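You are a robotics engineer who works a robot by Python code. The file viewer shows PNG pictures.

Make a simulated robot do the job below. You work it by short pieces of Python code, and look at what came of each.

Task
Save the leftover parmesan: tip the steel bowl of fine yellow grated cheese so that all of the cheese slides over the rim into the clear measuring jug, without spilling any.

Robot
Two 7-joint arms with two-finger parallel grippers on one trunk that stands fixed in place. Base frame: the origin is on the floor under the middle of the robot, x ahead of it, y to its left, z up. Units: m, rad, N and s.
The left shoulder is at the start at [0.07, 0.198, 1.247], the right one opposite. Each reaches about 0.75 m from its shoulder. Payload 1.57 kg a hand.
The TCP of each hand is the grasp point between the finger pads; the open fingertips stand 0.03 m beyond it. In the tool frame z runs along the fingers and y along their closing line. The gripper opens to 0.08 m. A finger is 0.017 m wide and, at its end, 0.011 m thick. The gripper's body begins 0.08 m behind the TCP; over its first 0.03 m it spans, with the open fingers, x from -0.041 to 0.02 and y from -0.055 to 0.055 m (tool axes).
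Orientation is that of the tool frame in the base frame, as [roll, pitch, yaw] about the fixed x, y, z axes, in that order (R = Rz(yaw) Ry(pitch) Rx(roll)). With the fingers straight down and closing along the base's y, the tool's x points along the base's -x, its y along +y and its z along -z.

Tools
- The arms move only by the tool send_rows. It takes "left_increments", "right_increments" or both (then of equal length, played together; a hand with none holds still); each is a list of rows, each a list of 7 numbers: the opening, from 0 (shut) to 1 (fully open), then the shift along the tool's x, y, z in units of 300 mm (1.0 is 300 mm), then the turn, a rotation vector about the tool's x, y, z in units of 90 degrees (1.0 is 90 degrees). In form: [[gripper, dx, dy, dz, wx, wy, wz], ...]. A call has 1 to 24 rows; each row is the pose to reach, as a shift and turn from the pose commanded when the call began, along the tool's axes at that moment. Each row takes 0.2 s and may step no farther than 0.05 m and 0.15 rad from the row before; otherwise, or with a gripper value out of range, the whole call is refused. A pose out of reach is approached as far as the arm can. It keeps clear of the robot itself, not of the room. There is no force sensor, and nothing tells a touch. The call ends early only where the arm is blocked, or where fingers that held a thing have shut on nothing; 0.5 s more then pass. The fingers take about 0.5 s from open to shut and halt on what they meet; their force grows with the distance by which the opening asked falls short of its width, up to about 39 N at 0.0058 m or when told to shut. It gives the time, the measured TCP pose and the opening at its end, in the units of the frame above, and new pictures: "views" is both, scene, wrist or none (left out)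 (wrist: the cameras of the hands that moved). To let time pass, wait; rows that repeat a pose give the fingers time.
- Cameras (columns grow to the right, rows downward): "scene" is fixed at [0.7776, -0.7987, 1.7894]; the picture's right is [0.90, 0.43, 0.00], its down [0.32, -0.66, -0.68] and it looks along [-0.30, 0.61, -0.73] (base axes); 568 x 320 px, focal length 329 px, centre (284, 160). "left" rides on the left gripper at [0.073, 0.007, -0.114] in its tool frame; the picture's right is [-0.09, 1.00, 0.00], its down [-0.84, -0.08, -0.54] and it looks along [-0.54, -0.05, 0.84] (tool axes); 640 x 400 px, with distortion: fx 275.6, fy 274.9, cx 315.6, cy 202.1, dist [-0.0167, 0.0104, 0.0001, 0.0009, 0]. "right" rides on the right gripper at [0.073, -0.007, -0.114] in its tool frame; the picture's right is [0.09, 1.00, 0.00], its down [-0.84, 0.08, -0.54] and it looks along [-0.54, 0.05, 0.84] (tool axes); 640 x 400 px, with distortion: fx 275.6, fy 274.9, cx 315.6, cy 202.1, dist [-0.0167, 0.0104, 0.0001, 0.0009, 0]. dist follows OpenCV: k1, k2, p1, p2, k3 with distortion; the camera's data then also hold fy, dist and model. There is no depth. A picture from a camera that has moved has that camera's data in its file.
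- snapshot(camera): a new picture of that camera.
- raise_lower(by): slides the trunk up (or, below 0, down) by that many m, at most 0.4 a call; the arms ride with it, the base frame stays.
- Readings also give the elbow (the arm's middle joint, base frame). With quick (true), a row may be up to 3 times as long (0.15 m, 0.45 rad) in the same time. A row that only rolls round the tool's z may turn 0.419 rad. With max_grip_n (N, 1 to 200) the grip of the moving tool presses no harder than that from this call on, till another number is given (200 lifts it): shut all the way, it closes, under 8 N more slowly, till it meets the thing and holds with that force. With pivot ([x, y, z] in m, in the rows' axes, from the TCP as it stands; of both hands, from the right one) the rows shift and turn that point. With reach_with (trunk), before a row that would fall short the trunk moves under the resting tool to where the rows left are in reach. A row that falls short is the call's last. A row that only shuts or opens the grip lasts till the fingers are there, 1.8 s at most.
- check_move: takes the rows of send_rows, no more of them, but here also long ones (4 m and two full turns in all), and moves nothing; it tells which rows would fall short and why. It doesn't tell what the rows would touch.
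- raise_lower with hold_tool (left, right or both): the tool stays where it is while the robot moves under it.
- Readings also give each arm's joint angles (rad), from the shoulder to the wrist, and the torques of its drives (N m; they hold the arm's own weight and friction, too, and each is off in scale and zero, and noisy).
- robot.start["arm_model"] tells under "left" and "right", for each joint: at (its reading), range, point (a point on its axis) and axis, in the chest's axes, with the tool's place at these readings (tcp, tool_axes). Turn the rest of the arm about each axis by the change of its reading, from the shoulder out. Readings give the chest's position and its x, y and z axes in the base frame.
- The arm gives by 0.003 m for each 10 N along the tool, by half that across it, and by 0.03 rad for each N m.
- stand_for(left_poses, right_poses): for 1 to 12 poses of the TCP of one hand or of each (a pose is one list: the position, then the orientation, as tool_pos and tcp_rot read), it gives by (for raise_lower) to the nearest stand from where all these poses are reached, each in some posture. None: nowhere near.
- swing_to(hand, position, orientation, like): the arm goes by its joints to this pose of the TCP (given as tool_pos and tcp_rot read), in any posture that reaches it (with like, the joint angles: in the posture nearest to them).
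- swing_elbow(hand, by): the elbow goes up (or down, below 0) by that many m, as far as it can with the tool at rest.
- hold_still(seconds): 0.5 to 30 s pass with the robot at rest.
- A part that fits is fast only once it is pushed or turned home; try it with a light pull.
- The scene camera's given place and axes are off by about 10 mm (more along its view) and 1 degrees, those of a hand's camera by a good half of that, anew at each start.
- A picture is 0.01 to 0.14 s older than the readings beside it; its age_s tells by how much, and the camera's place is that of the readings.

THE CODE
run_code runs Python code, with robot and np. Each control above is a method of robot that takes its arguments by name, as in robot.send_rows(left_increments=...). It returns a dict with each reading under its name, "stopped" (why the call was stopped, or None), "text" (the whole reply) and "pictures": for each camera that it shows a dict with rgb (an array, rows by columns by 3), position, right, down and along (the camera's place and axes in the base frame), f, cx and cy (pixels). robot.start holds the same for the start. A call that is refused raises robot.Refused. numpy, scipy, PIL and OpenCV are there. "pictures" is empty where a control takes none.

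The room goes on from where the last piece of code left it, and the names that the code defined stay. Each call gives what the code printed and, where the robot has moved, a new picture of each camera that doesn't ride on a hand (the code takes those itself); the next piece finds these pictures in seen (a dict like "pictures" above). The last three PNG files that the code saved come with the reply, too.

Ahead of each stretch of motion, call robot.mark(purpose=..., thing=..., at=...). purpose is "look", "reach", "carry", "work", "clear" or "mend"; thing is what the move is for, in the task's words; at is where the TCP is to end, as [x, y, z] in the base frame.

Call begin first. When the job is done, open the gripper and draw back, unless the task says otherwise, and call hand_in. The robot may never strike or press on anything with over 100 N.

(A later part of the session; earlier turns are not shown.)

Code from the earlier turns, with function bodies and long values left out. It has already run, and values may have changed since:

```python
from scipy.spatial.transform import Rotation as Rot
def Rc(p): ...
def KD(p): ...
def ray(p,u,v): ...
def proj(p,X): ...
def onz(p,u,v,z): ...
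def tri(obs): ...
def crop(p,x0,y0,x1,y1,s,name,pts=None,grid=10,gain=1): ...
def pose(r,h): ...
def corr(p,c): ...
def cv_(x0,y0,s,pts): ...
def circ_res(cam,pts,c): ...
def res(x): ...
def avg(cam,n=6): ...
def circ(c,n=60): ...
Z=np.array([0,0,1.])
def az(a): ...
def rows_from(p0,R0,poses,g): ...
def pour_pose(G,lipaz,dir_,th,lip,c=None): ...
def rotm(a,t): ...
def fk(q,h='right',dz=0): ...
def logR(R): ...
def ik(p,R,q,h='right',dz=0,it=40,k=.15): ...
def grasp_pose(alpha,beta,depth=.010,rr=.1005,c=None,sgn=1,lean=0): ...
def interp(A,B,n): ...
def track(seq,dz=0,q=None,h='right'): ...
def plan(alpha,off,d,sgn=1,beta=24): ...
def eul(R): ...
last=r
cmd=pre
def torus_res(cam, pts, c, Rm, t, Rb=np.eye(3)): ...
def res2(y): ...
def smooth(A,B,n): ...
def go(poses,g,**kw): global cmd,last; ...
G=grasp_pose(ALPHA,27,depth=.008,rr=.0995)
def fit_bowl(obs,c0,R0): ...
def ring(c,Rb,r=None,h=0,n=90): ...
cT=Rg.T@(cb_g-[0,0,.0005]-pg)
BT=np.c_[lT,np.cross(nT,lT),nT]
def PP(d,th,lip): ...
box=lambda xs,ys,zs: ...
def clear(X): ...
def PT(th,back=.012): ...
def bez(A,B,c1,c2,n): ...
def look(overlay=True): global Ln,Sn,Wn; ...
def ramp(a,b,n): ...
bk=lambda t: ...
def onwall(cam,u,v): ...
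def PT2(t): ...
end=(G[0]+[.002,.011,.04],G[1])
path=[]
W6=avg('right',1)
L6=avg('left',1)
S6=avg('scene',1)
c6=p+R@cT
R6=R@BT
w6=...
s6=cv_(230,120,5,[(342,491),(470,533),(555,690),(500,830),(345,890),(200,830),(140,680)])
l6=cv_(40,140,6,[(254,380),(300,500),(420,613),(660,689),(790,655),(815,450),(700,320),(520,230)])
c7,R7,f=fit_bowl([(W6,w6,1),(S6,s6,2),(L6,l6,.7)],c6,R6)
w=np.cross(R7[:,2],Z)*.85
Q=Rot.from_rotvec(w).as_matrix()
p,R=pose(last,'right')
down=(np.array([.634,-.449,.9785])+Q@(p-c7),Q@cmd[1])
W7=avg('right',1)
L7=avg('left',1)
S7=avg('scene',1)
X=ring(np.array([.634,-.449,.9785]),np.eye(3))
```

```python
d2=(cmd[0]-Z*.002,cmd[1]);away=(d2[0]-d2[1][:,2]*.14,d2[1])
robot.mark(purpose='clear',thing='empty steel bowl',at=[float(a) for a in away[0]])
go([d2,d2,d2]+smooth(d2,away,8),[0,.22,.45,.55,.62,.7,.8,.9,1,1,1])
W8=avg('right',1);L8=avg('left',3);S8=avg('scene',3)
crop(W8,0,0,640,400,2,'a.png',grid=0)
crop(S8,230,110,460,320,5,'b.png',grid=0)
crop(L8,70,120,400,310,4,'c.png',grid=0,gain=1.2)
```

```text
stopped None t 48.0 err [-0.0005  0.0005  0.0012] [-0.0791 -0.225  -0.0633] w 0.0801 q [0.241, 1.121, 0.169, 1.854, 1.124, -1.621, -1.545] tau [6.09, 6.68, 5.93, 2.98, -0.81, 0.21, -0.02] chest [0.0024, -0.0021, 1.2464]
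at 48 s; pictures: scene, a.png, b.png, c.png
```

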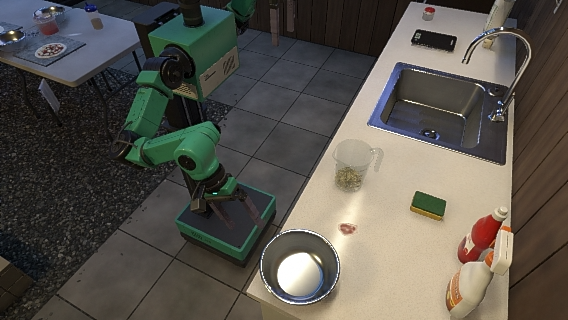

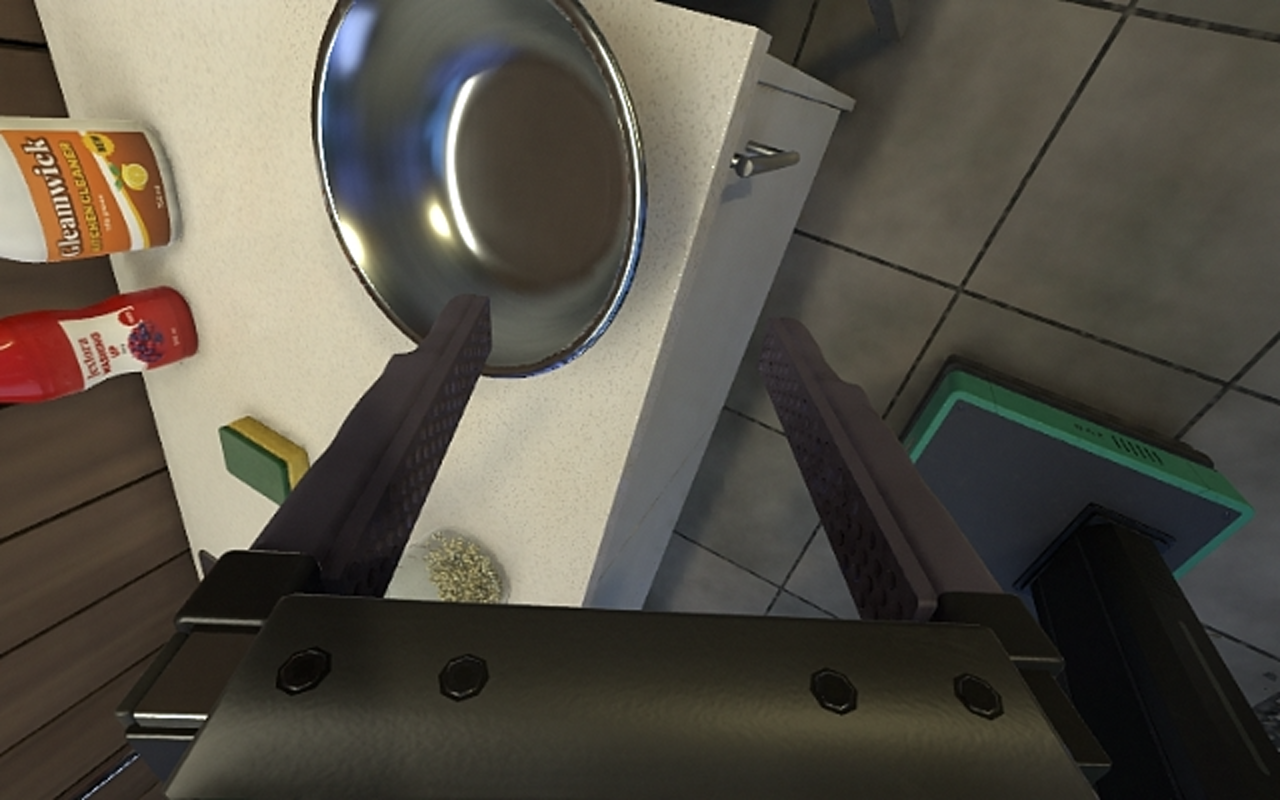

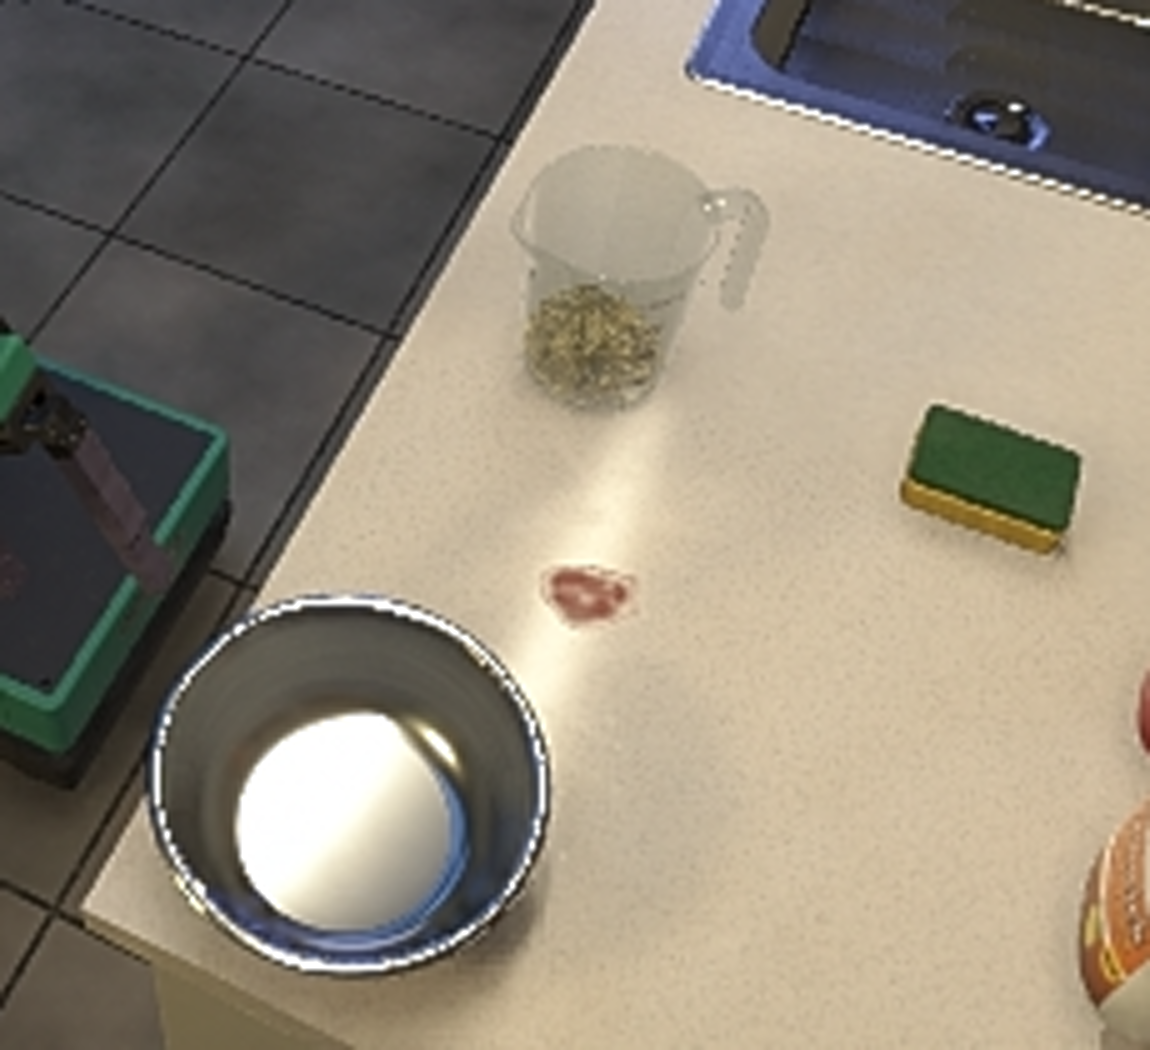

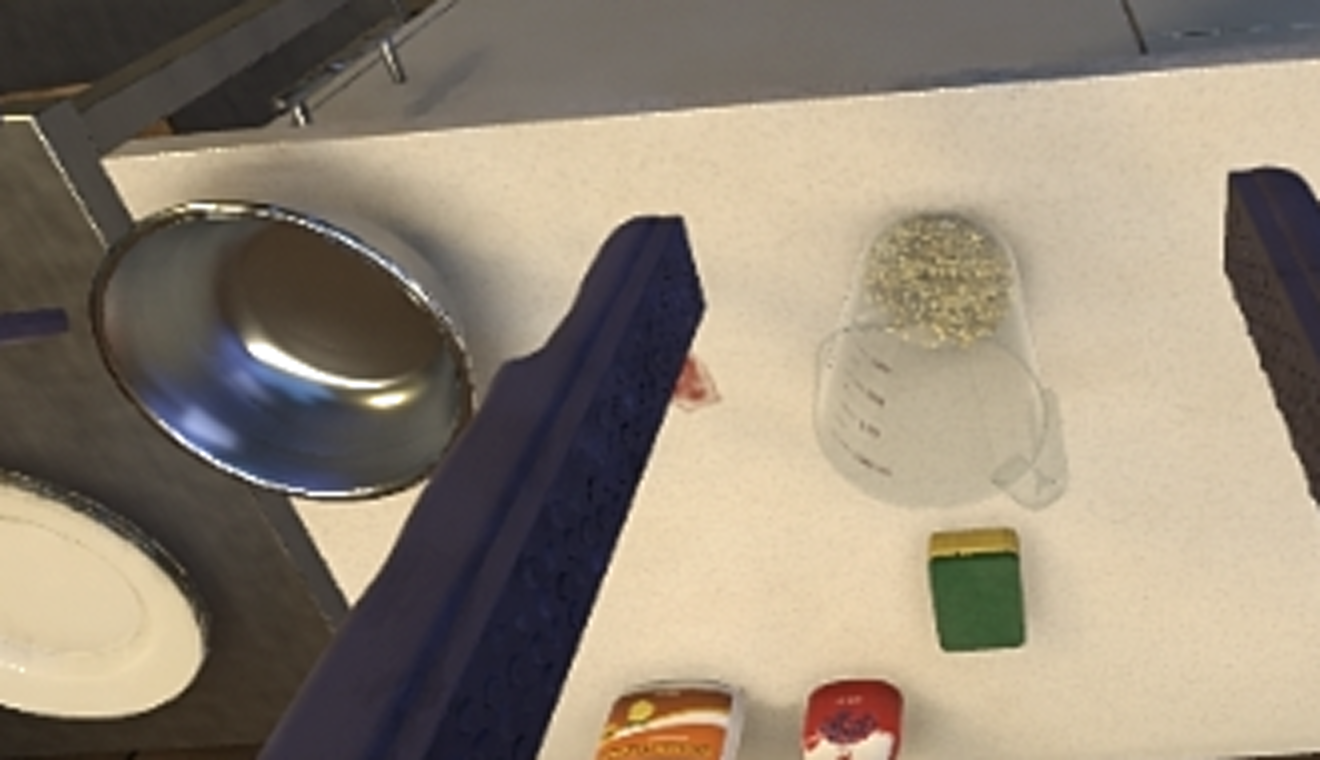

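Request:
hand_in()

```text
Handed in.
```

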